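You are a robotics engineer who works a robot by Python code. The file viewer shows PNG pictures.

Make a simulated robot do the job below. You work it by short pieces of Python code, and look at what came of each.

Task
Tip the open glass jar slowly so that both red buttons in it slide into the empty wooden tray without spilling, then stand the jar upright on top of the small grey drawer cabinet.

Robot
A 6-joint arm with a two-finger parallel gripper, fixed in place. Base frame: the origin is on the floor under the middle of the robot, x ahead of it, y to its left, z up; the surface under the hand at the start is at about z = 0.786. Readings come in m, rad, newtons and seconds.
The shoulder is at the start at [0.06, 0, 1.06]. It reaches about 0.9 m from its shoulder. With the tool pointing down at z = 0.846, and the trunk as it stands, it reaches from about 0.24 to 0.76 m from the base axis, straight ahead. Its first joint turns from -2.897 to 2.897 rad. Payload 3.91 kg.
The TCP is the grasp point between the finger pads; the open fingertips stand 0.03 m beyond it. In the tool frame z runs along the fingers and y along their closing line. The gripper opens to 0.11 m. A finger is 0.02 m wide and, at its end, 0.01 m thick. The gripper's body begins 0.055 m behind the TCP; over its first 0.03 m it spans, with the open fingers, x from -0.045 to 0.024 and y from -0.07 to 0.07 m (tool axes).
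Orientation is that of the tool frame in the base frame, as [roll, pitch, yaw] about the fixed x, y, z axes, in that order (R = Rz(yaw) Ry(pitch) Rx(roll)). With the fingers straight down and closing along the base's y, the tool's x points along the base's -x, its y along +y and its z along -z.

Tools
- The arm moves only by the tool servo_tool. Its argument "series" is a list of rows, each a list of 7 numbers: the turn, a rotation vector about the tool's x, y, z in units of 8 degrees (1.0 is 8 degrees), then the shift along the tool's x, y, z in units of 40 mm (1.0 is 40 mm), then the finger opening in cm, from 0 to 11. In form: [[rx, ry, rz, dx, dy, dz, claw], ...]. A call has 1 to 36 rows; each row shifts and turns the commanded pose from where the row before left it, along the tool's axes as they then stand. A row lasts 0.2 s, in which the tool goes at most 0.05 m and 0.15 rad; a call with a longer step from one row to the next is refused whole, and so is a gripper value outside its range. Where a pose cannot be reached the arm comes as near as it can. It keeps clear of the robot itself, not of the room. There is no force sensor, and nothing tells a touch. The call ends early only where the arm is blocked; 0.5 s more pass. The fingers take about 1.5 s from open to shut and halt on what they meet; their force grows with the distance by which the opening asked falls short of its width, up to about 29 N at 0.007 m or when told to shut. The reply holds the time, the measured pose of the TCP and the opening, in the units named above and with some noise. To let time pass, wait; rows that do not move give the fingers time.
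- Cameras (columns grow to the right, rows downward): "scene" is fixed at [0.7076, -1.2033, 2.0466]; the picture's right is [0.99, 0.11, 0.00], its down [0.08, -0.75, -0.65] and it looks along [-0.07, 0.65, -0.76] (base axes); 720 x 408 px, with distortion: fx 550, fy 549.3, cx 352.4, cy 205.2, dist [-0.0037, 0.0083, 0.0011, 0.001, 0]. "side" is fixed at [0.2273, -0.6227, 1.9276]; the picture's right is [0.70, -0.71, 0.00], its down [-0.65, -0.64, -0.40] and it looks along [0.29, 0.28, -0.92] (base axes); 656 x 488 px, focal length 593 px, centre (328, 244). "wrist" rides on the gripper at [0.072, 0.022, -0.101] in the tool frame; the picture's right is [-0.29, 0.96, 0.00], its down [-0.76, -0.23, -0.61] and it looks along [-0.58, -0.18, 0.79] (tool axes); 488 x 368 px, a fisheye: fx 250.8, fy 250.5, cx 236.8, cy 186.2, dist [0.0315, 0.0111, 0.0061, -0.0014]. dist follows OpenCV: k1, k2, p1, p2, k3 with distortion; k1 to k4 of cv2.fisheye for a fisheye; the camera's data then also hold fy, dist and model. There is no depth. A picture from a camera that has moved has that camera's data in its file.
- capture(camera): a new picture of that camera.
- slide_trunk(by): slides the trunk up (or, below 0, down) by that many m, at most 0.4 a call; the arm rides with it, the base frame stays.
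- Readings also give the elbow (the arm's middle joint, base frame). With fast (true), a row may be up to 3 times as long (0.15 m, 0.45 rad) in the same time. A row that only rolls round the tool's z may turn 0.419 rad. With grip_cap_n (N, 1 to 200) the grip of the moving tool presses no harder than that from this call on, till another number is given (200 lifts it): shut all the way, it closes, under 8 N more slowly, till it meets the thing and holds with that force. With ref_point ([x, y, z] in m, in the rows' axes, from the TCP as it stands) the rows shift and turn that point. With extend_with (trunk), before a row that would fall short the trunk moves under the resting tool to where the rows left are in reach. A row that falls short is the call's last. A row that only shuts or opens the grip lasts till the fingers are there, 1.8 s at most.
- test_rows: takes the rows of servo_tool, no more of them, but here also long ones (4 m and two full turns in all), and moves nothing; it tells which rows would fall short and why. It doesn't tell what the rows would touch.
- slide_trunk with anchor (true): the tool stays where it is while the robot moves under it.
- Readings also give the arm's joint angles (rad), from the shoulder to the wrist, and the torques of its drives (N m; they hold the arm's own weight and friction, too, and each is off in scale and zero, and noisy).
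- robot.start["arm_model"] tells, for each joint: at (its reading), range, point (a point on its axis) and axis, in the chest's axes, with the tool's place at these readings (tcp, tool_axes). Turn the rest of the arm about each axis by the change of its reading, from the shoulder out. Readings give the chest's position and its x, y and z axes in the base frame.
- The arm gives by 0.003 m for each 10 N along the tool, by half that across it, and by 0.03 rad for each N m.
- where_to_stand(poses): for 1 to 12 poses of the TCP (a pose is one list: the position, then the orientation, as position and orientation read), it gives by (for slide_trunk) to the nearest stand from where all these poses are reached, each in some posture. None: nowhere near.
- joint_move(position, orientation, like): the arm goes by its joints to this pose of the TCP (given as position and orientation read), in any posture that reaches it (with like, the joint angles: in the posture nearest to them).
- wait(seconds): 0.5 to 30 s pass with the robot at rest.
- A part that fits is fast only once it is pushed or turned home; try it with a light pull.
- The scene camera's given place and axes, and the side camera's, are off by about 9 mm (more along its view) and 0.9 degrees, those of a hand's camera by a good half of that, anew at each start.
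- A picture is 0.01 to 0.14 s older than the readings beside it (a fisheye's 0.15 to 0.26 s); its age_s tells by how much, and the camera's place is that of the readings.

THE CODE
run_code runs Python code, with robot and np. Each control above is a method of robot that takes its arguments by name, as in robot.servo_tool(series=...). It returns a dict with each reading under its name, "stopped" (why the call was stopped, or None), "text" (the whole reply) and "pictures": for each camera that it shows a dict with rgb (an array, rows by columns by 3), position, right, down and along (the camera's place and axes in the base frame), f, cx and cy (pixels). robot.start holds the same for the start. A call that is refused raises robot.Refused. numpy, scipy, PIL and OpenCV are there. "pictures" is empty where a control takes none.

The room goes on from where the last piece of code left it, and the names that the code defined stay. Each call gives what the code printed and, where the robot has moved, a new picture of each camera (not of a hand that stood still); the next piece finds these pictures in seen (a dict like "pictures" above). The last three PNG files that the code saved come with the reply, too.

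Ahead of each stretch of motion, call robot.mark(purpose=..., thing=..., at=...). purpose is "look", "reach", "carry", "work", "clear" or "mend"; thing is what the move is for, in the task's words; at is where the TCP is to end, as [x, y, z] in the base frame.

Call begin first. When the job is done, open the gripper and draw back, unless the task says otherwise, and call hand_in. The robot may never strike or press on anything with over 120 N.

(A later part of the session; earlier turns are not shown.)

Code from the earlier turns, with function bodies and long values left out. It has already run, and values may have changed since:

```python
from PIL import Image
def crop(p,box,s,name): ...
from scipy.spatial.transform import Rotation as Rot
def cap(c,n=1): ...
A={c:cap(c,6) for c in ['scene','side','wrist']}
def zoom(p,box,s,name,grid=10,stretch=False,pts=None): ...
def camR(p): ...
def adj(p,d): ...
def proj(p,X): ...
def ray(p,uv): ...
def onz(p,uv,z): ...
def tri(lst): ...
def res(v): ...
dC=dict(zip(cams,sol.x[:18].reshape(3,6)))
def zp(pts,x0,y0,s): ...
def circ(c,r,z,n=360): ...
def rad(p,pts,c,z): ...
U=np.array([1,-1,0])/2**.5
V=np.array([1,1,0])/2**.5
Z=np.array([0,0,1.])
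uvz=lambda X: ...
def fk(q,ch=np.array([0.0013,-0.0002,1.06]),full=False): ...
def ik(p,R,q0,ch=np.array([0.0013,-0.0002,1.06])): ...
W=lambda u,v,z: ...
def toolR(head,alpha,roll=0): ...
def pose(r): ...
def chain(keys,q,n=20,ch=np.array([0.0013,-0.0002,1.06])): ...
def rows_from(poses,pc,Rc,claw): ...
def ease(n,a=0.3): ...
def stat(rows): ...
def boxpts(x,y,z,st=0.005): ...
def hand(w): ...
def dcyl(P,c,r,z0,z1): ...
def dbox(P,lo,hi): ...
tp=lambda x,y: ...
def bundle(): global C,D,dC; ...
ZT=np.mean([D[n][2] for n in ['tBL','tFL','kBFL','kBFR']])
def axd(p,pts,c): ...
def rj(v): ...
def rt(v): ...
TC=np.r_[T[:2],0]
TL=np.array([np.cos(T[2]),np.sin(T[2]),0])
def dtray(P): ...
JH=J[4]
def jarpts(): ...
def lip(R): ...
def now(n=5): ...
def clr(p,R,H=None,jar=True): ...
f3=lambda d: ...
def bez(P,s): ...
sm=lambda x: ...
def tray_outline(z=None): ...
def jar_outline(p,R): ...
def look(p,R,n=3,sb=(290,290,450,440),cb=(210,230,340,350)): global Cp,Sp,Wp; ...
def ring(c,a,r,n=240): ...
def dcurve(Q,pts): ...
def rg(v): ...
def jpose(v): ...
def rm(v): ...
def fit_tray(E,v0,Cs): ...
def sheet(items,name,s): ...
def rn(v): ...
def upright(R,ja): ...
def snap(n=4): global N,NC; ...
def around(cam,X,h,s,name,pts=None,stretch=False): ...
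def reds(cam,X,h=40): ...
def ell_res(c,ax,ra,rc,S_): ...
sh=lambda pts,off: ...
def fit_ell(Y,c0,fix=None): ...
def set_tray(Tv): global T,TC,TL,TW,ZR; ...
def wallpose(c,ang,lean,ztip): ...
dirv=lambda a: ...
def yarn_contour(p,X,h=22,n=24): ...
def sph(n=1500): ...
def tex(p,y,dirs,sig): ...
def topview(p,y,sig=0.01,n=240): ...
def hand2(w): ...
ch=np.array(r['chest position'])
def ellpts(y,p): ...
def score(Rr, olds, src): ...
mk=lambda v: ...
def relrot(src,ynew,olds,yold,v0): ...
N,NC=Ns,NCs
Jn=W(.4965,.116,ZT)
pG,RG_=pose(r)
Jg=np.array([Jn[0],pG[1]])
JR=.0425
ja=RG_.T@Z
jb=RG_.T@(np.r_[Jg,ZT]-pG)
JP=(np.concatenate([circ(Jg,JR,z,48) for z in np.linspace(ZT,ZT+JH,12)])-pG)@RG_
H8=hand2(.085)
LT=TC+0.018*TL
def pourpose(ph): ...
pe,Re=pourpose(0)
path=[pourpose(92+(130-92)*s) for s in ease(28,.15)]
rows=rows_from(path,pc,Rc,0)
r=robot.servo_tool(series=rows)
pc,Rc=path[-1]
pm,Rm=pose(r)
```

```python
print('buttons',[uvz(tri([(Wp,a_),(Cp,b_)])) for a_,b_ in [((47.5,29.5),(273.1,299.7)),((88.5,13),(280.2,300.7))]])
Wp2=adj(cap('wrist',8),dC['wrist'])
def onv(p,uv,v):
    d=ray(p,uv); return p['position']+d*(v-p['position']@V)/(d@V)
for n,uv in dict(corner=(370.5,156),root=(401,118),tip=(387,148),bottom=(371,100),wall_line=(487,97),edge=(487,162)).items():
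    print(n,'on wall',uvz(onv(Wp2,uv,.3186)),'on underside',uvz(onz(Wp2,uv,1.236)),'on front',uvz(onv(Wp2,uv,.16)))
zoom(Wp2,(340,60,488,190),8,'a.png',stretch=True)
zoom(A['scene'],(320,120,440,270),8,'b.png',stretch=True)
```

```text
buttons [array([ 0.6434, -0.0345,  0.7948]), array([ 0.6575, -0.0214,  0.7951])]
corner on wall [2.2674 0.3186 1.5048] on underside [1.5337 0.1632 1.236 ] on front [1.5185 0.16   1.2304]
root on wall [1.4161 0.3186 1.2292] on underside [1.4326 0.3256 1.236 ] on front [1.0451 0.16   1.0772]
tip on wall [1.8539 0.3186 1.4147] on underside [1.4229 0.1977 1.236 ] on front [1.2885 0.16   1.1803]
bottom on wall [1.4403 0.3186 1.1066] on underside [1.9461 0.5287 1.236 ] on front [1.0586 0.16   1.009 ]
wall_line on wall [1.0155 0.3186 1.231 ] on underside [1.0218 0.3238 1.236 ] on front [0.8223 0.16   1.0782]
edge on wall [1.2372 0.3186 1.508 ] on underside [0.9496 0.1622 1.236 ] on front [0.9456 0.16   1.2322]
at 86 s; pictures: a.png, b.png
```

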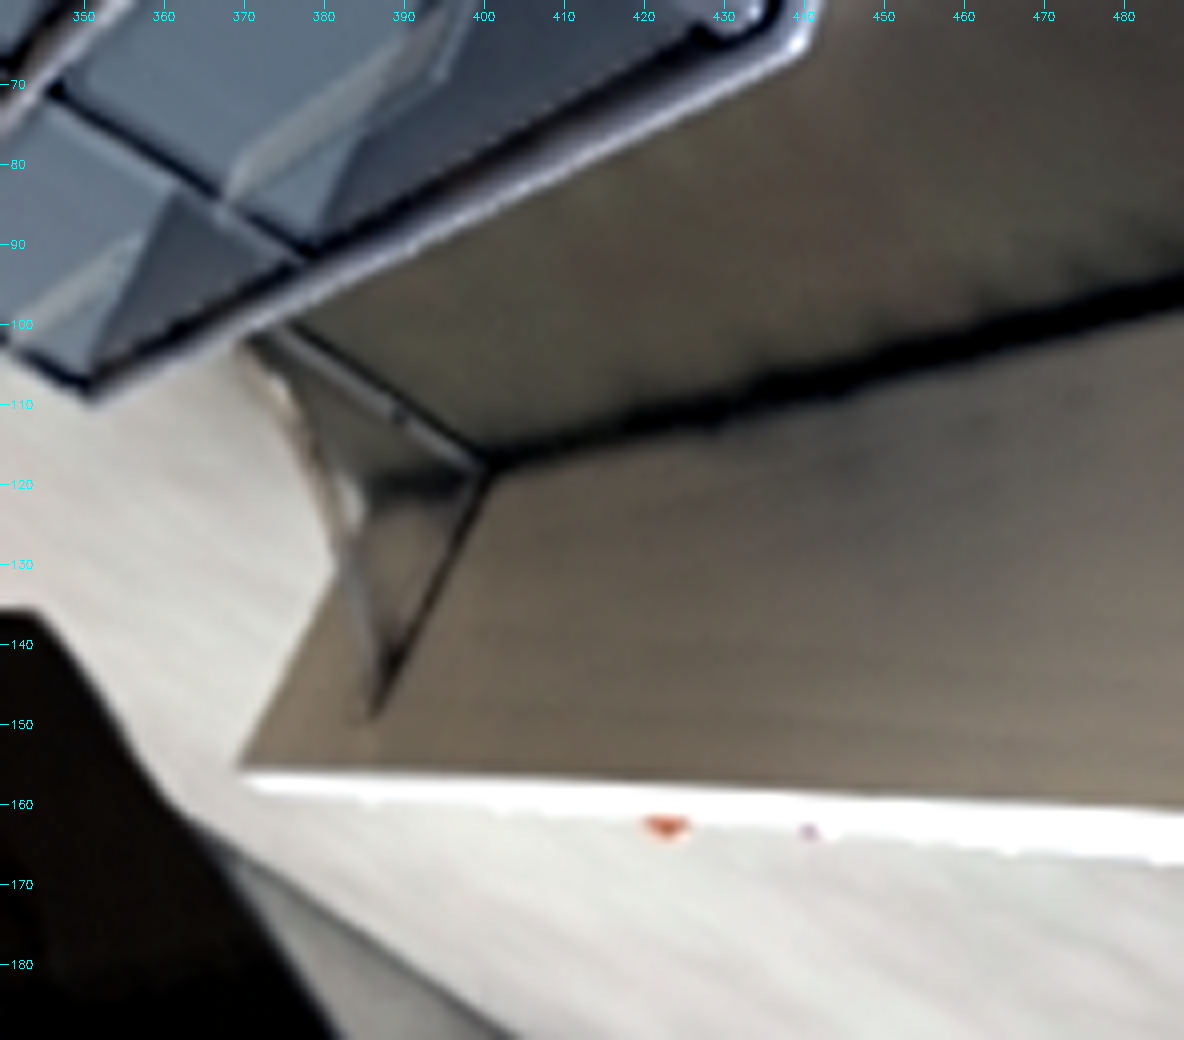

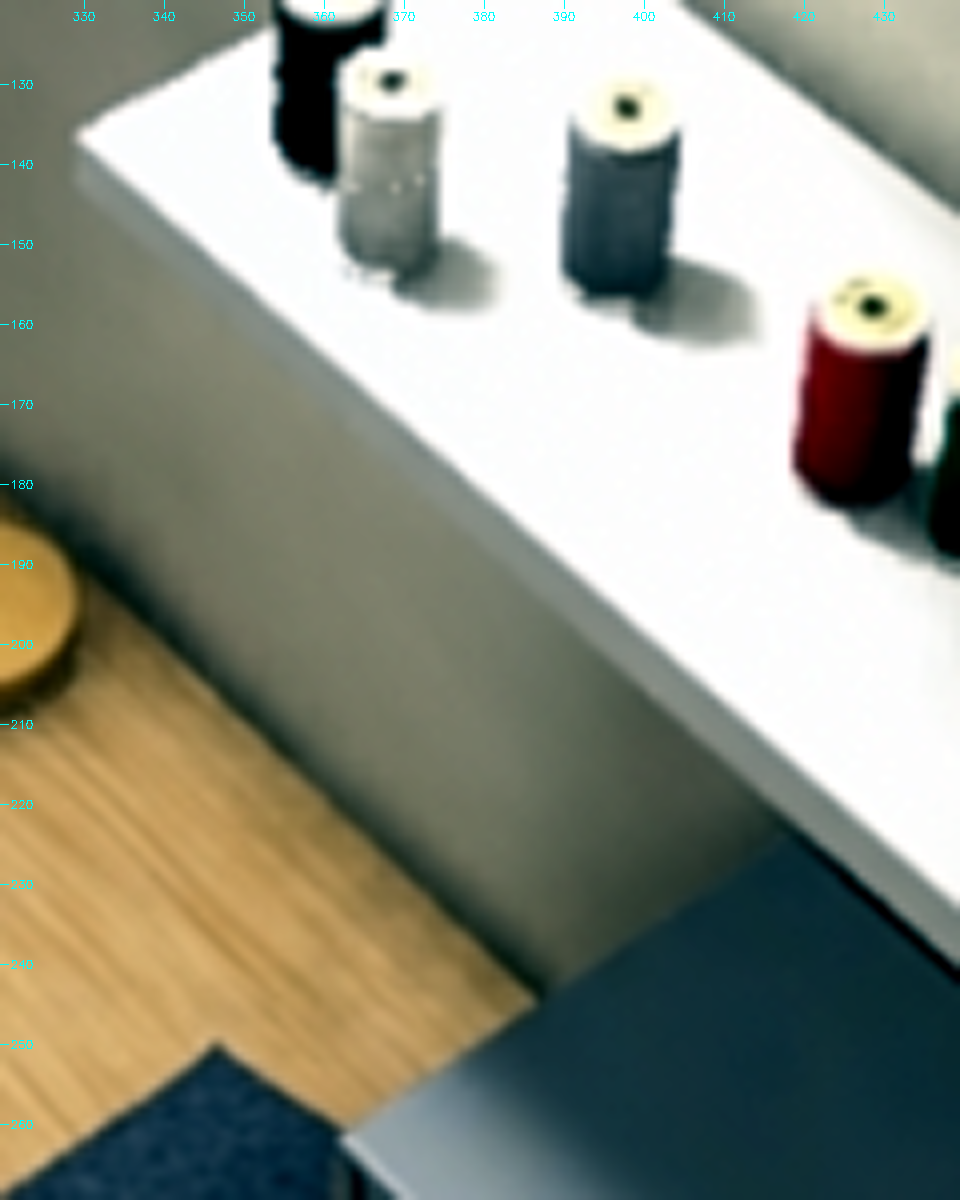

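```python
ZK=.9922; bk=W(.882,.205,ZK)
Rk=upright(toolR(28,20),ja); pk=bk-Rk@jb; pk1=pk+.009*Z; hk=dirv(28)
def dbr(P):
    u,v,z=P@U,P@V,P[:,2]; a_=np.maximum(np.abs(u-.76)-.025,0); n=np.array([-.145,-.128]); n/=np.linalg.norm(n)
    return np.hypot(a_,np.maximum((v-.19)*n[0]+(z-1.235)*n[1],0))
def armclr(q):
    pts=fk(q,ch,True)[2]; L=np.r_[np.linspace(pts[1],pts[2],15),np.linspace(pts[2],pts[4],15)]
    return (dbox(L,(.648,.16,1.233),(2,.32,1.33))-.06).min()
Rfix=Rk@toolR(28,20).T
path=[]; q=np.array(r['joint angles'])
for s in ease(35,.2):
    p=bez([pc,pc+.06*Z,W(.69,-.05,1.0),W(.72,.04,1.12),pk1-.07*hk+.045*Z,pk1+.02*Z,pk1],s)
    k=sm(s/.62)*.5+.5*np.clip(s/.62,0,1)**1*0+.5*np.sin(np.clip(s/.62,0,1)*np.pi/2)
    R=Rot.from_rotvec(Rot.from_matrix(Rfix).as_rotvec()*s).as_matrix()@toolR(25+3*s,20,-130*(1-k))
    path.append((p,R)); q,e=ik(p,R,q,ch); P=p+np.r_[H8,JP]@R.T
    print('%.2f'%s,uvz(p),'roll %.0f'%(130*(1-k)),np.round(q,2),'e %.4f'%e,f3(clr(p,R)),'br %.3f arm %.3f'%(dbr(P).min(),armclr(q)))
rows=rows_from(path,pc,Rc,0); stat(rows)
```

```text
0.00 [ 0.6993 -0.0585  0.8786] roll 130 [ 1.15  1.18  0.    1.28  1.98  0.82 -1.6 ] e 0.0000 {'tray': 0.018, 'yarn': 0.069, 'cab': 0.146, 'cabH': 0.146, 'shelf': 0.34} br 0.365 arm 0.305
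0.01 [ 0.6993 -0.0585  0.881 ] roll 129 [ 1.15  1.17  0.    1.28  1.97  0.82 -1.57] e 0.0000 {'tray': 0.02, 'yarn': 0.07, 'cab': 0.146, 'cabH': 0.146, 'shelf': 0.338} br 0.364 arm 0.305
0.02 [ 0.6993 -0.0584  0.8859] roll 126 [ 1.15  1.16  0.    1.28  1.97  0.82 -1.52] e 0.0000 {'tray': 0.024, 'yarn': 0.073, 'cab': 0.147, 'cabH': 0.147, 'shelf': 0.336} br 0.360 arm 0.304
0.04 [ 0.6992 -0.0582  0.8934] roll 122 [ 1.15  1.14  0.    1.29  1.96  0.82 -1.44] e 0.0000 {'tray': 0.03, 'yarn': 0.077, 'cab': 0.147, 'cabH': 0.147, 'shelf': 0.33} br 0.355 arm 0.303
0.07 [ 0.699  -0.0575  0.9035] roll 116 [ 1.15  1.12  0.    1.3   1.94  0.81 -1.32] e 0.0000 {'tray': 0.038, 'yarn': 0.082, 'cab': 0.148, 'cabH': 0.148, 'shelf': 0.32} br 0.347 arm 0.302
0.10 [ 0.6989 -0.0559  0.9156] roll 109 [ 1.14  1.09  0.    1.31  1.93  0.8  -1.16] e 0.0000 {'tray': 0.05, 'yarn': 0.089, 'cab': 0.149, 'cabH': 0.149, 'shelf': 0.308} br 0.337 arm 0.299
0.14 [ 0.699  -0.0531  0.929 ] roll 100 [ 1.14  1.06  0.    1.32  1.91  0.79 -0.98] e 0.0000 {'tray': 0.064, 'yarn': 0.097, 'cab': 0.146, 'cabH': 0.15, 'shelf': 0.296} br 0.324 arm 0.296
0.17 [ 0.6997 -0.0491  0.943 ] roll 91 [ 1.13  1.03  0.    1.32  1.9   0.78 -0.79] e 0.0000 {'tray': 0.077, 'yarn': 0.106, 'cab': 0.14, 'cabH': 0.151, 'shelf': 0.271} br 0.307 arm 0.291
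0.20 [ 0.701  -0.0436  0.9571] roll 81 [ 1.12  1.    0.    1.33  1.88  0.77 -0.59] e 0.0000 {'tray': 0.092, 'yarn': 0.116, 'cab': 0.133, 'cabH': 0.151, 'shelf': 0.246} br 0.290 arm 0.285
0.24 [ 0.7031 -0.0367  0.9713] roll 71 [ 1.11  0.97  0.    1.33  1.87  0.75 -0.39] e 0.0000 {'tray': 0.106, 'yarn': 0.128, 'cab': 0.125, 'cabH': 0.151, 'shelf': 0.224} br 0.271 arm 0.277
0.27 [ 0.7061 -0.0282  0.9854] roll 61 [ 1.09  0.95  0.    1.33  1.85  0.74 -0.18] e 0.0000 {'tray': 0.117, 'yarn': 0.141, 'cab': 0.117, 'cabH': 0.144, 'shelf': 0.207} br 0.252 arm 0.268
0.31 [ 0.7101 -0.0184  0.9991] roll 52 [1.07 0.92 0.   1.33 1.83 0.71 0.02] e 0.0000 {'tray': 0.13, 'yarn': 0.155, 'cab': 0.11, 'cabH': 0.131, 'shelf': 0.194} br 0.234 arm 0.256
0.34 [ 0.7151 -0.0072  1.0122] roll 43 [1.05 0.9  0.   1.32 1.82 0.69 0.22] e 0.0000 {'tray': 0.141, 'yarn': 0.171, 'cab': 0.103, 'cabH': 0.116, 'shelf': 0.182} br 0.219 arm 0.243
0.38 [0.7212 0.0053 1.0246] roll 34 [1.02 0.89 0.   1.3  1.8  0.66 0.42] e 0.0000 {'tray': 0.155, 'yarn': 0.185, 'cab': 0.093, 'cabH': 0.1, 'shelf': 0.166} br 0.205 arm 0.228
0.41 [0.7282 0.0188 1.036 ] roll 26 [0.99 0.88 0.   1.28 1.78 0.64 0.61] e 0.0000 {'tray': 0.17, 'yarn': 0.196, 'cab': 0.08, 'cabH': 0.087, 'shelf': 0.152} br 0.188 arm 0.212
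0.45 [0.7363 0.0333 1.0463] roll 18 [0.97 0.87 0.   1.25 1.75 0.61 0.78] e 0.0000 {'tray': 0.185, 'yarn': 0.205, 'cab': 0.064, 'cabH': 0.077, 'shelf': 0.14} br 0.170 arm 0.194
0.48 [0.7454 0.0485 1.0553] roll 12 [0.94 0.87 0.   1.22 1.72 0.58 0.94] e 0.0000 {'tray': 0.199, 'yarn': 0.213, 'cab': 0.046, 'cabH': 0.067, 'shelf': 0.129} br 0.153 arm 0.176
0.52 [0.7552 0.0641 1.0629] roll 7 [0.9  0.88 0.   1.18 1.69 0.55 1.09] e 0.0000 {'tray': 0.211, 'yarn': 0.221, 'cab': 0.032, 'cabH': 0.063, 'shelf': 0.118} br 0.137 arm 0.157
0.55 [0.7658 0.0799 1.0691] roll 3 [0.87 0.89 0.   1.13 1.65 0.52 1.21] e 0.0000 {'tray': 0.22, 'yarn': 0.231, 'cab': 0.028, 'cabH': 0.063, 'shelf': 0.106} br 0.121 arm 0.138
0.59 [0.7769 0.0957 1.0737] roll 1 [0.85 0.91 0.   1.08 1.61 0.49 1.32] e 0.0000 {'tray': 0.229, 'yarn': 0.24, 'cab': 0.033, 'cabH': 0.064, 'shelf': 0.093} br 0.107 arm 0.120
0.62 [0.7884 0.1112 1.0769] roll 0 [0.82 0.93 0.   1.03 1.56 0.47 1.4 ] e 0.0000 {'tray': 0.238, 'yarn': 0.249, 'cab': 0.036, 'cabH': 0.066, 'shelf': 0.079} br 0.093 arm 0.103
0.66 [0.8001 0.1261 1.0787] roll 0 [0.79 0.96 0.   0.97 1.5  0.45 1.48] e 0.0000 {'tray': 0.244, 'yarn': 0.258, 'cab': 0.038, 'cabH': 0.067, 'shelf': 0.065} br 0.082 arm 0.088
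0.69 [0.8118 0.1402 1.0792] roll 0 [0.77 0.99 0.   0.9  1.43 0.43 1.56] e 0.0000 {'tray': 0.245, 'yarn': 0.266, 'cab': 0.039, 'cabH': 0.067, 'shelf': 0.053} br 0.074 arm 0.074
0.73 [0.8232 0.1533 1.0784] roll 0 [0.75 1.03 0.   0.83 1.36 0.42 1.64] e 0.0000 {'tray': 0.244, 'yarn': 0.273, 'cab': 0.038, 'cabH': 0.066, 'shelf': 0.044} br 0.068 arm 0.063
0.76 [0.8342 0.165  1.0765] roll 0 [0.73 1.07 0.   0.77 1.29 0.41 1.72] e 0.0000 {'tray': 0.242, 'yarn': 0.28, 'cab': 0.036, 'cabH': 0.064, 'shelf': 0.039} br 0.061 arm 0.055
0.80 [0.8444 0.1753 1.0738] roll 0 [0.72 1.11 0.   0.7  1.22 0.41 1.8 ] e 0.0000 {'tray': 0.239, 'yarn': 0.285, 'cab': 0.033, 'cabH': 0.06, 'shelf': 0.034} br 0.056 arm 0.048
0.83 [0.8537 0.184  1.0704] roll 0 [0.7  1.14 0.   0.63 1.15 0.41 1.88] e 0.0000 {'tray': 0.236, 'yarn': 0.289, 'cab': 0.03, 'cabH': 0.056, 'shelf': 0.032} br 0.053 arm 0.045
0.86 [0.8617 0.191  1.0664] roll 0 [0.69 1.18 0.   0.57 1.1  0.41 1.94] e 0.0000 {'tray': 0.232, 'yarn': 0.291, 'cab': 0.026, 'cabH': 0.052, 'shelf': 0.033} br 0.051 arm 0.044
0.90 [0.8682 0.1963 1.0622] roll 0 [0.69 1.22 0.   0.51 1.05 0.42 1.99] e 0.0000 {'tray': 0.228, 'yarn': 0.291, 'cab': 0.022, 'cabH': 0.048, 'shelf': 0.036} br 0.051 arm 0.044
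0.93 [0.8728 0.1996 1.0582] roll 0 [0.68 1.24 0.   0.47 1.02 0.43 2.02] e 0.0000 {'tray': 0.224, 'yarn': 0.29, 'cab': 0.018, 'cabH': 0.044, 'shelf': 0.04} br 0.052 arm 0.046
0.96 [0.8754 0.2014 1.0548] roll 0 [0.68 1.26 0.   0.45 1.01 0.43 2.04] e 0.0000 {'tray': 0.22, 'yarn': 0.288, 'cab': 0.014, 'cabH': 0.04, 'shelf': 0.043} br 0.054 arm 0.048
0.98 [0.8766 0.2021 1.0522] roll 0 [0.68 1.27 0.   0.44 1.01 0.43 2.04] e 0.0000 {'tray': 0.218, 'yarn': 0.287, 'cab': 0.012, 'cabH': 0.038, 'shelf': 0.046} br 0.055 arm 0.050
0.99 [0.8769 0.2023 1.0506] roll 0 [0.68 1.27 0.   0.44 1.01 0.43 2.04] e 0.0000 {'tray': 0.216, 'yarn': 0.285, 'cab': 0.01, 'cabH': 0.036, 'shelf': 0.047} br 0.056 arm 0.051
1.00 [0.877  0.2023 1.0498] roll 0 [0.68 1.27 0.   0.44 1.01 0.43 2.04] e 0.0000 {'tray': 0.215, 'yarn': 0.285, 'cab': 0.009, 'cabH': 0.035, 'shelf': 0.048} br 0.057 arm 0.052
1.00 [0.877  0.2023 1.0496] roll 0 [0.68 1.27 0.   0.44 1.01 0.43 2.03] e 0.0000 {'tray': 0.215, 'yarn': 0.285, 'cab': 0.009, 'cabH': 0.035, 'shelf': 0.048} br 0.057 arm 0.052
35 rows; max turn 0.171 rad, max shift 0.020 m
at 86 s; pictures: none, as the robot has not moved
```

```python
ks=np.r_[ease(21,.2),np.ones(14)]; path=[]; q=np.array(r['joint angles']); mn=[]
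for s,k in zip(ease(35,.2),ks):
    p=bez([pc,pc+.06*Z,W(.69,-.05,1.0),W(.72,.04,1.12),pk1-.07*hk+.045*Z,pk1+.02*Z,pk1],s)
    R=Rot.from_rotvec(Rot.from_matrix(Rfix).as_rotvec()*s).as_matrix()@toolR(25+3*s,20,-130*(1-k))
    path.append((p,R)); q,e=ik(p,R,q,ch); c_=clr(p,R); mn.append([c_['tray'],c_['cab'],c_['shelf'],e])
mn=np.array(mn); print(np.round(mn.T,3))
rows=rows_from(path,pc,Rc,0); stat(rows)
assert mn[:,0].min()>.012 and mn[:27,1].min()>.02 and mn[:,2].min()>.025 and mn[:,3].max()<1e-3
robot.mark(purpose="carry",thing="open glass jar",at=[float(x) for x in pk1])
r=robot.servo_tool(series=rows); print(r['text'])
pc,Rc=path[-1]; pm,Rm=pose(r); print('err',pm-pc,Rot.from_matrix(Rc.T@Rm).as_rotvec())
snap(6)
K=[W(.7991,.1307,ZK),W(1.0954,.1304,ZK),W(1.0954,.308,ZK),W(.7991,.308,ZK)]
kp=np.concatenate([np.linspace(K[i],K[(i+1)%4],30) for i in range(4)]); pts=np.r_[kp,jar_outline(pm,Rm)]
zoom(N['wrist'],(0,0,488,300),3,'a.png',pts=proj(NC['wrist'],pts),grid=20)
around('side',bk+.03*Z,70,7,'b.png',pts); around('scene',bk+.03*Z,55,9,'c.png',pts)
```

```text
[[0.018 0.019 0.022 0.028 0.038 0.051 0.064 0.078 0.093 0.105 0.117 0.13  0.141 0.154 0.168 0.183 0.198 0.211 0.22  0.229 0.238 0.244 0.245 0.244 0.242 0.239
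  0.236 0.232 0.228 0.224 0.22  0.218 0.216 0.215 0.215]
 [0.146 0.147 0.147 0.149 0.151 0.148 0.144 0.138 0.132 0.124 0.117 0.11  0.102 0.093 0.081 0.066 0.048 0.032 0.028 0.033 0.036 0.038 0.039 0.038 0.036 0.033
  0.03  0.026 0.022 0.018 0.014 0.012 0.01  0.009 0.009]
 [0.34  0.339 0.336 0.328 0.318 0.308 0.285 0.263 0.242 0.224 0.207 0.193 0.181 0.165 0.149 0.136 0.125 0.115 0.105 0.093 0.079 0.065 0.053 0.044 0.039 0.034
  0.032 0.033 0.036 0.04  0.043 0.046 0.047 0.048 0.048]
 [0.    0.    0.    0.    0.    0.    0.    0.    0.    0.    0.    0.    0.    0.    0.    0.    0.    0.    0.    0.    0.    0.    0.    0.    0.    0.
  0.    0.    0.    0.    0.    0.    0.    0.    0.   ]]
35 rows; max turn 0.131 rad, max shift 0.020 m
time: 93.4
position: [0.7621, -0.4756, 1.0498]
orientation: [3.138, -1.219, -0.293]
gripper_width: 0.0849
joint angles: [0.681, 1.26, 0.0, 0.456, 1.023, 0.426, 2.021]
joint torques: [0.4, -29.13, -0.07, -8.87, 0.61, -0.77, -0.02]
elbow: [0.322, -0.214, 1.2005]
joints allow a turn about the tool's z of: [0.873, -5.061]
trunk travel left (down, up): [-0.5, 0.09]
chest position: [0.0002, -0.0003, 1.0604]
chest axes: [[1.0, 0.0, -0.0013], [0.0, 1.0, 0.0007], [0.0013, -0.0007, 1.0]]
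err [-0.0011  0.0015  0.0002] [-0.001  -0.001  -0.0037]
b.png side box 424 118 scale 7
c.png scene box 356 205 scale 9
at 93 s; pictures: scene, wrist, side, a.png, b.png, c.png
```

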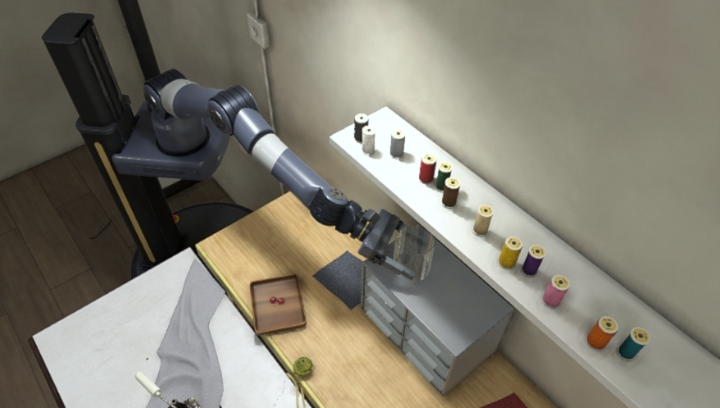

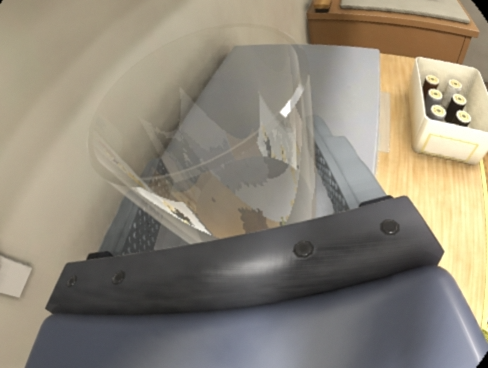

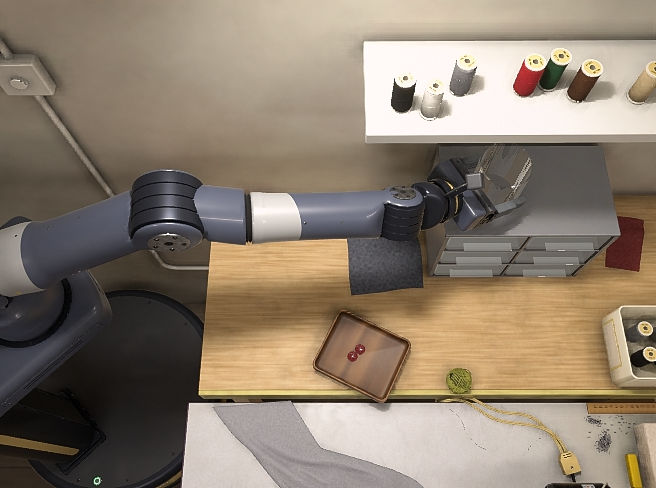

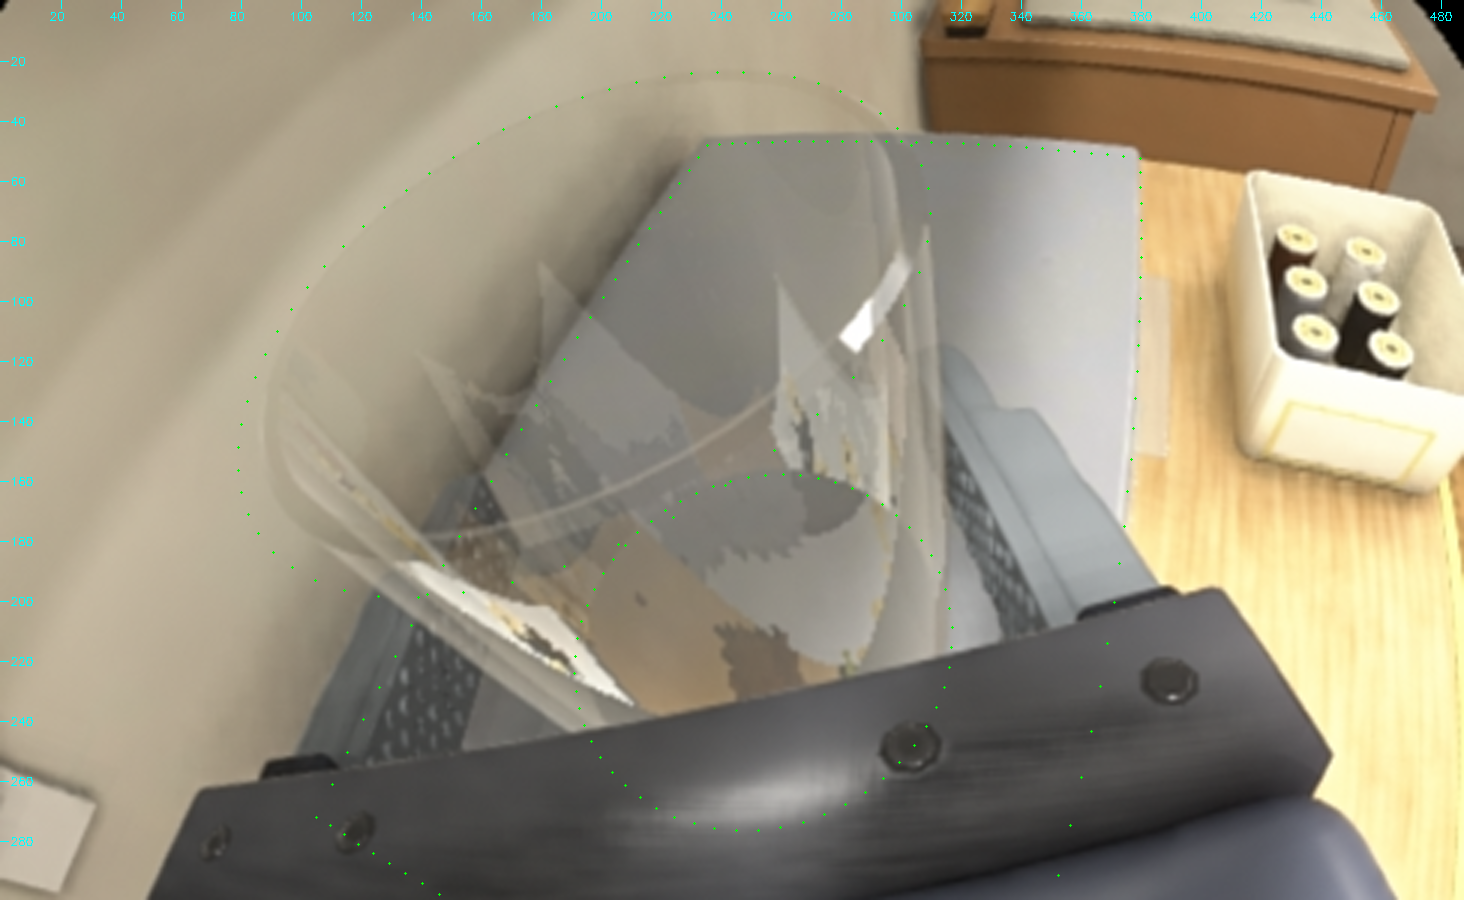

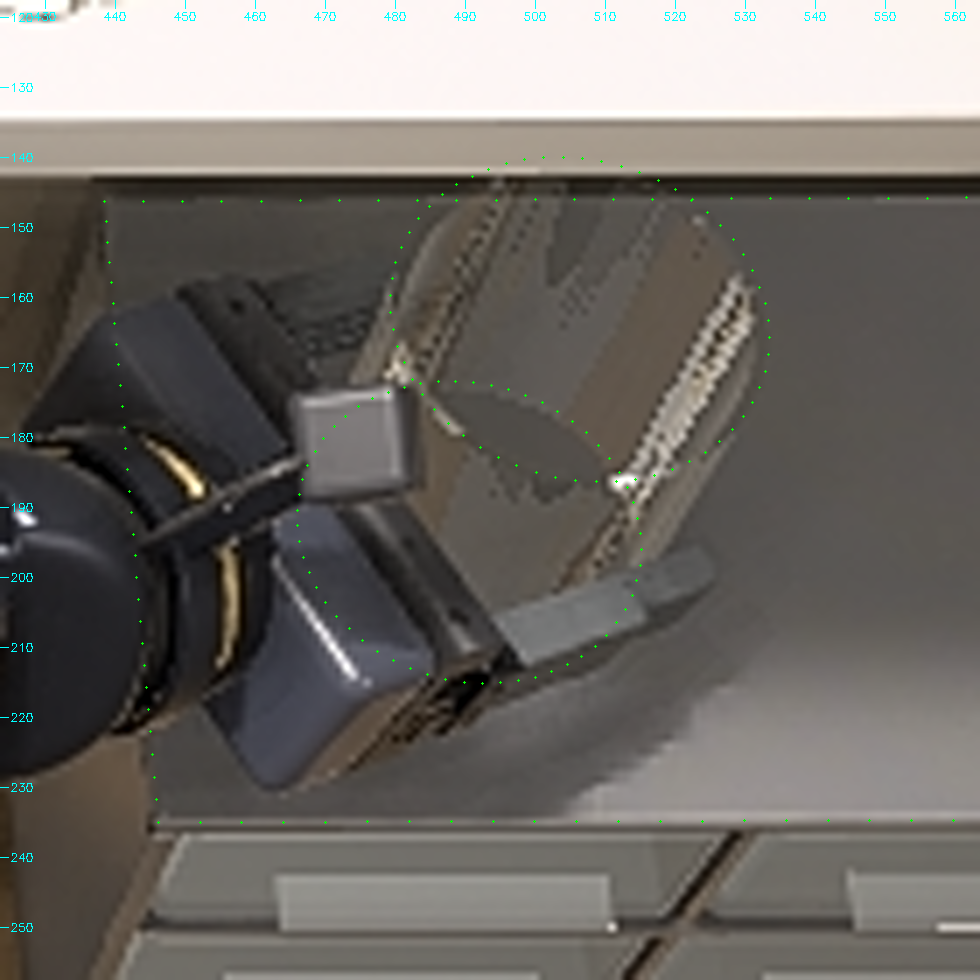

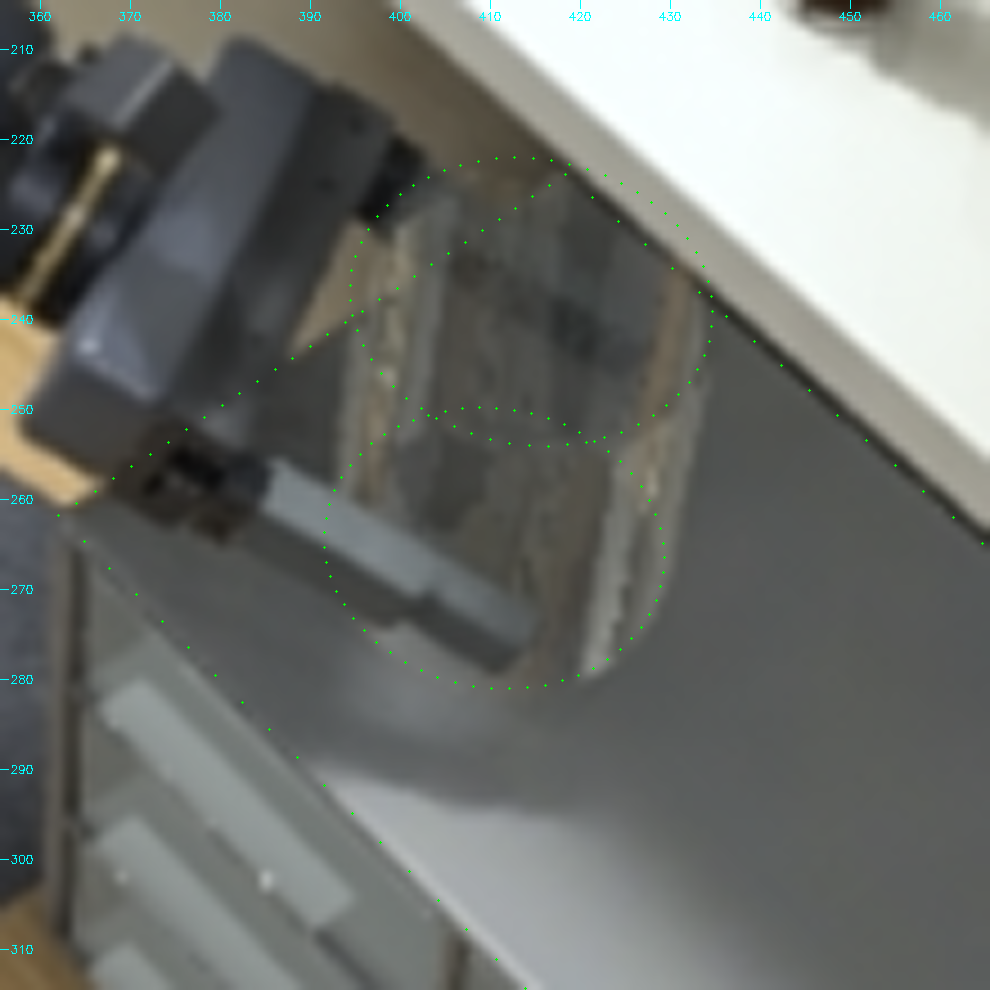

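```python
pd=pc-.0092*Z
path=[(pc+(pd-pc)*s,Rc) for s in ease(5,.4)]
robot.mark(purpose="carry",thing="open glass jar",at=[float(x) for x in pd])
r=robot.servo_tool(series=rows_from(path,pc,Rc,0)); print(r['text'])
pc=pd; pm,Rm=pose(r); print('err',pm-pc,'jar bottom',uvz(pm+Rm@jb),'tilt',np.degrees(np.arccos((Rm@ja)[2])))
```

```text
time: 94.6
position: [0.7634, -0.4761, 1.0443]
orientation: [-3.14, -1.223, -0.299]
gripper_width: 0.0849
joint angles: [0.681, 1.269, 0.0, 0.457, 1.049, 0.419, 1.995]
joint torques: [0.78, -21.43, -0.06, -4.85, -0.02, 0.04, -0.17]
elbow: [0.3227, -0.2149, 1.1968]
joints allow a turn about the tool's z of: [1.047, -4.887]
trunk travel left (down, up): [-0.5, 0.09]
chest position: [-0.0002, -0.0002, 1.0606]
chest axes: [[1.0, -0.0001, -0.0009], [0.0001, 1.0, 0.0006], [0.0009, -0.0006, 1.0]]
err [0.0002 0.001  0.0039] jar bottom [0.8817 0.2058 0.9959] tilt 0.20829556533703503
at 95 s; pictures: scene, wrist, side
```

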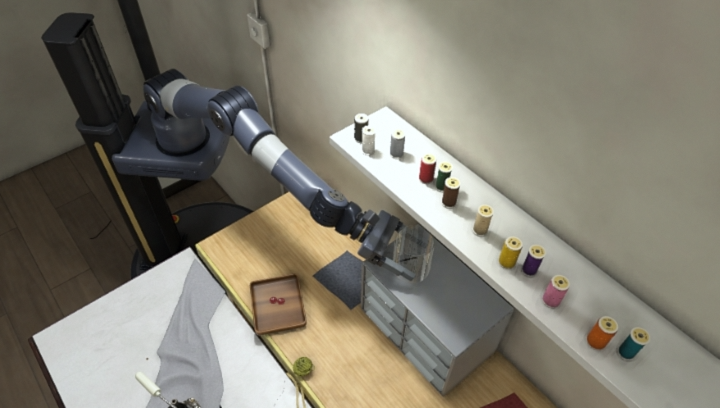

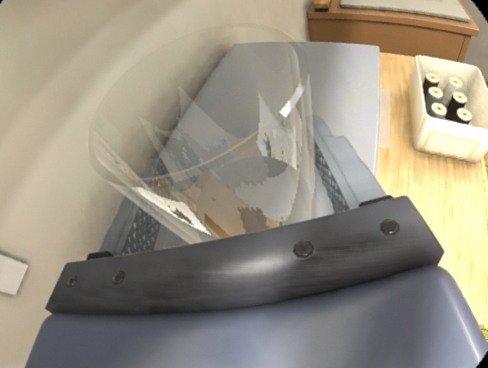

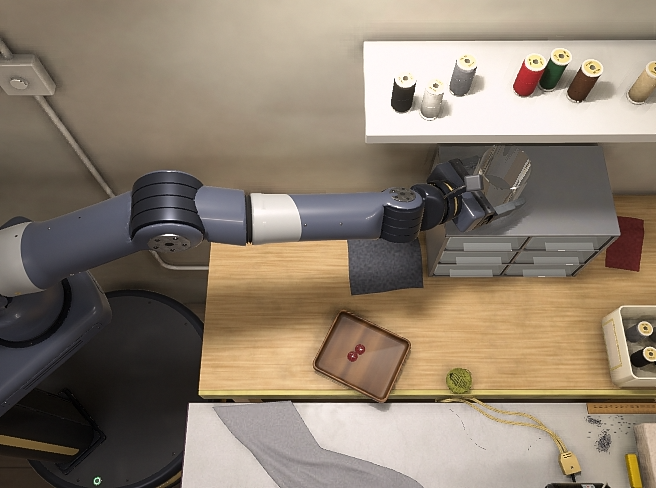

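```python
pa=pc+.002*Z; pe=pa-.165*hk+.025*Z-.02*V
path=[(bez([pa,pa-.08*hk+.006*Z,pa-.11*hk+.015*Z,pe],s),Rc) for s in ease(12,.35)]
H=hand2(.11); bn=np.r_[(pm+Rm@jb)[:2],ZK]; q=np.array(r['joint angles']); mn=[]
for p,R in path:
    q,e=ik(p,R,q,ch); c_=clr(p,R,H,False); mn.append([dcyl(p+H@R.T,bn,.043,ZK,ZK+JH+.004).min(),c_['cabH'],c_['shelf'],dbr(p+H@R.T).min(),armclr(q),e])
print(np.round(np.array(mn).T,3))
robot.mark(purpose="clear",thing="open glass jar",at=[float(x) for x in pe])
r=robot.servo_tool(series=rows_from([(pa,Rc)],pc,Rc,0)+[[0,0,0,0,0,0,11]]); print(r['gripper_width'],r['position'])
assert r['gripper_width']>.105
r=robot.servo_tool(series=rows_from(path,pa,Rc,11)); print(r['text'])
pc=pe; pm,Rm=pose(r); snap(6)
pts=np.r_[ring(bn+Z*(JH+.003),Z,.0414,60),ring(bn+Z*.006,Z,.0414,60)]
around('scene',bn+.04*Z,55,8,'a.png',pts); around('wrist',bn+.04*Z,90,5,'b.png',pts)
a_=zoom(A['side'],(190,20,656,430),2,None,grid=0); b_=zoom(N['side'],(190,20,656,430),2,None,grid=0); Image.fromarray(np.hstack([a_,b_])).save('c.png')
print([ (uvz(onz(NC['side'],x,.794))) for x,_ in reds('side',TC+.794*Z,40)], uvz(TC))
```

```text
[[0.009 0.011 0.011 0.017 0.029 0.042 0.056 0.071 0.087 0.1   0.108 0.11 ]
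 [0.028 0.029 0.031 0.036 0.038 0.041 0.045 0.052 0.06  0.07  0.076 0.077]
 [0.055 0.055 0.054 0.056 0.059 0.062 0.066 0.071 0.077 0.084 0.089 0.09 ]
 [0.062 0.064 0.067 0.071 0.077 0.082 0.088 0.095 0.104 0.113 0.119 0.12 ]
 [0.057 0.058 0.061 0.067 0.074 0.083 0.092 0.103 0.115 0.126 0.133 0.134]
 [0.    0.    0.    0.    0.    0.    0.    0.    0.    0.    0.    0.   ]]
0.1096 [0.7622, -0.4754, 1.0405]
time: 98.9
position: [0.5902, -0.4439, 1.0654]
orientation: [-3.138, -1.222, -0.3]
gripper_width: 0.1096
joint angles: [0.84, 0.812, 0.0, 1.288, 1.794, 0.522, 1.112]
joint torques: [0.34, -19.95, -0.05, -6.28, 0.61, 0.34, -0.07]
elbow: [0.2204, -0.1791, 1.334]
joints allow a turn about the tool's z of: [1.92, -4.014]
trunk travel left (down, up): [-0.5, 0.09]
chest position: [0.0007, -0.0016, 1.0601]
chest axes: [[1.0, 0.0, -0.0007], [0.0, 1.0, 0.0006], [0.0007, -0.0006, 1.0]]
a.png scene box 357 202 scale 8
b.png wrist box 117 0 scale 5
[array([ 0.649 , -0.0279,  0.794 ])] [ 0.6603 -0.032   0.    ]
at 99 s; pictures: scene, wrist, side, a.png, b.png, c.png
```

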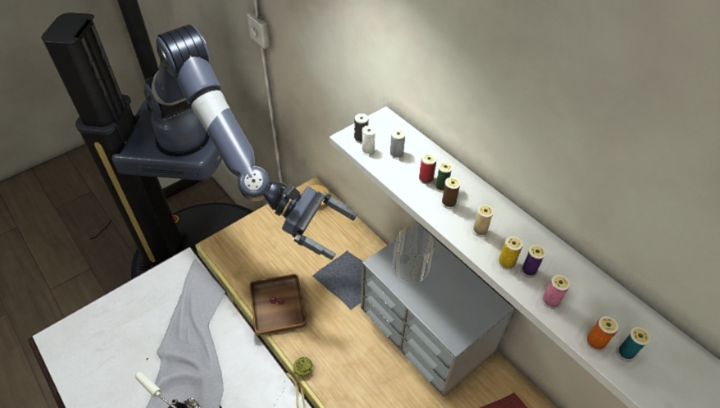

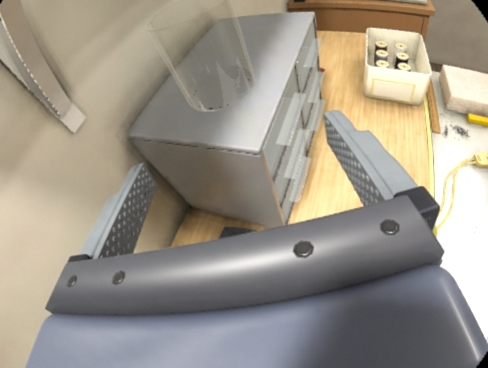

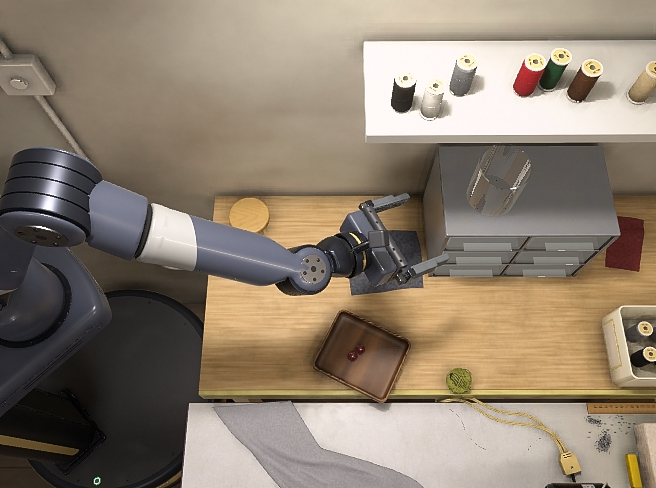

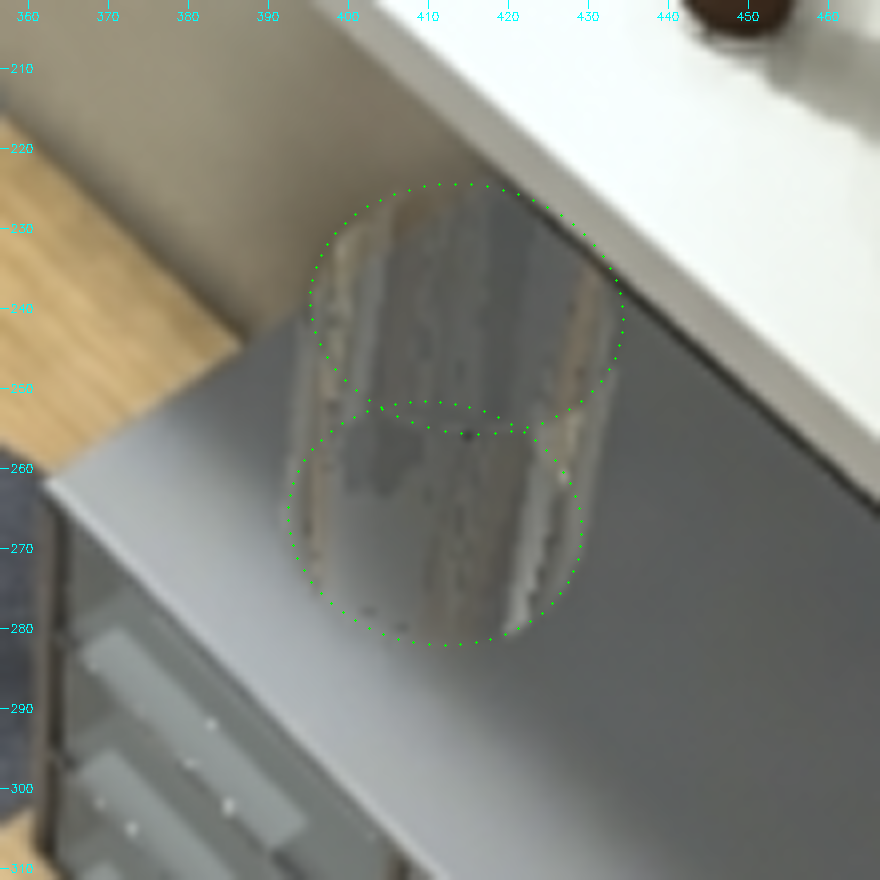

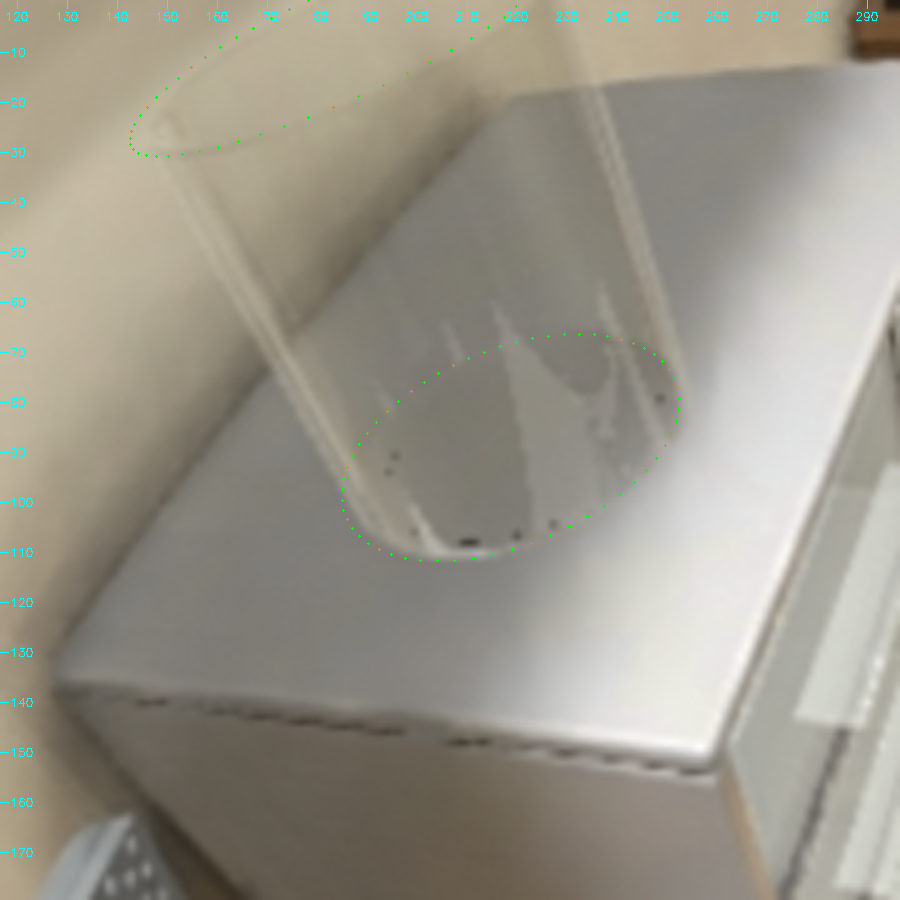

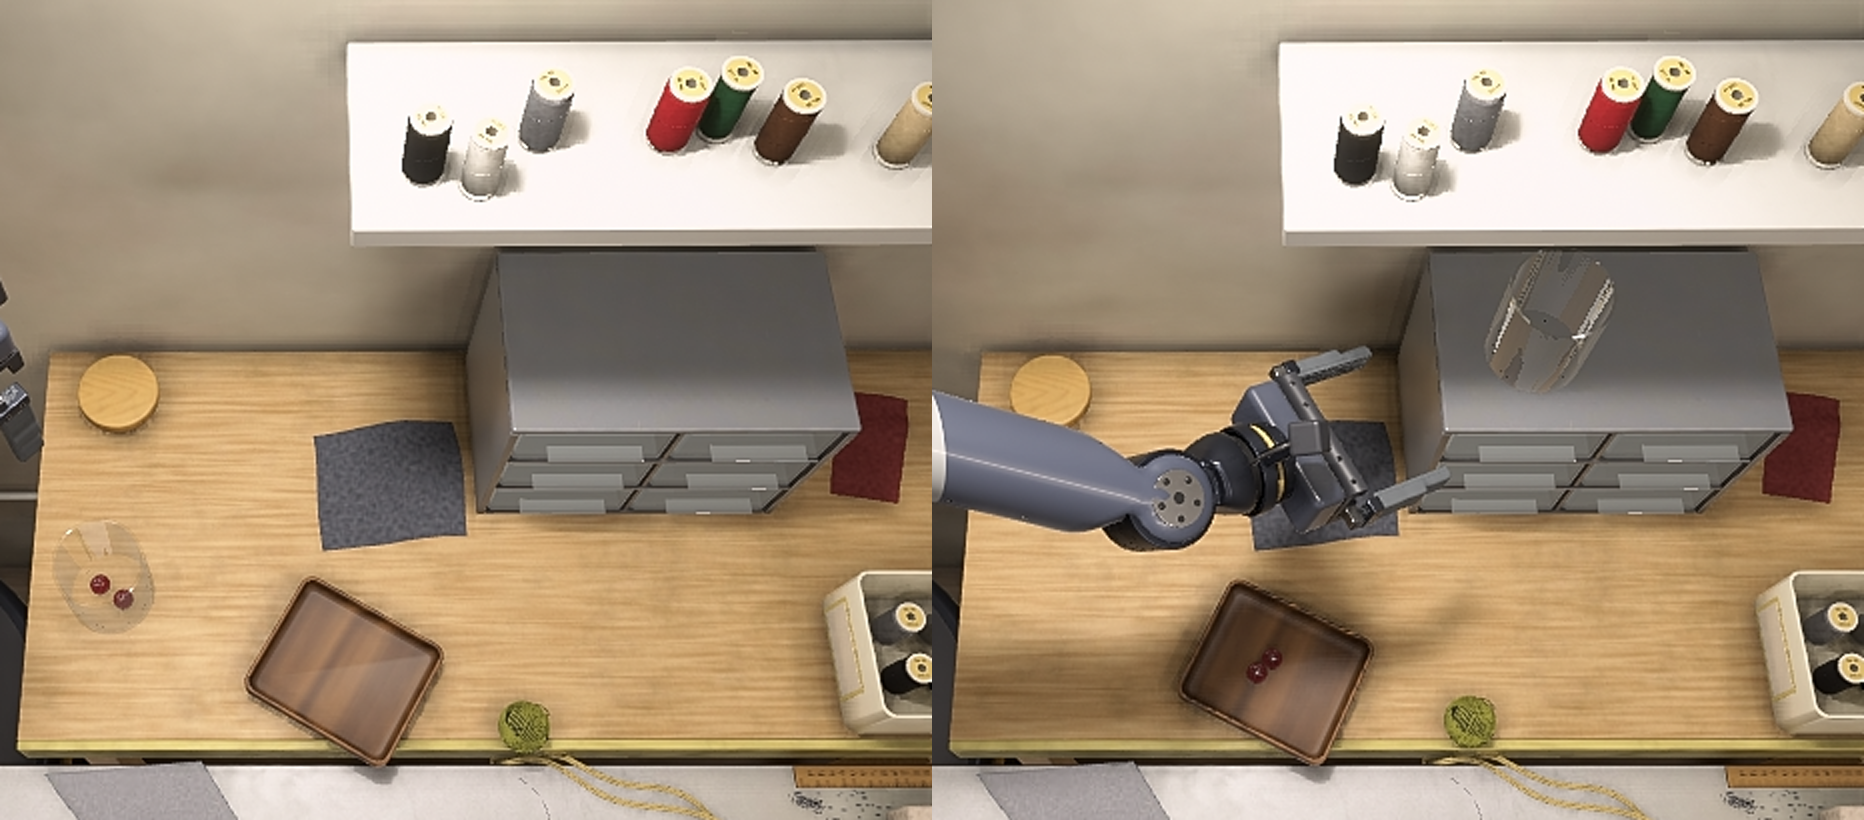

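Request:
hand_in()

```text
Handed in.
```

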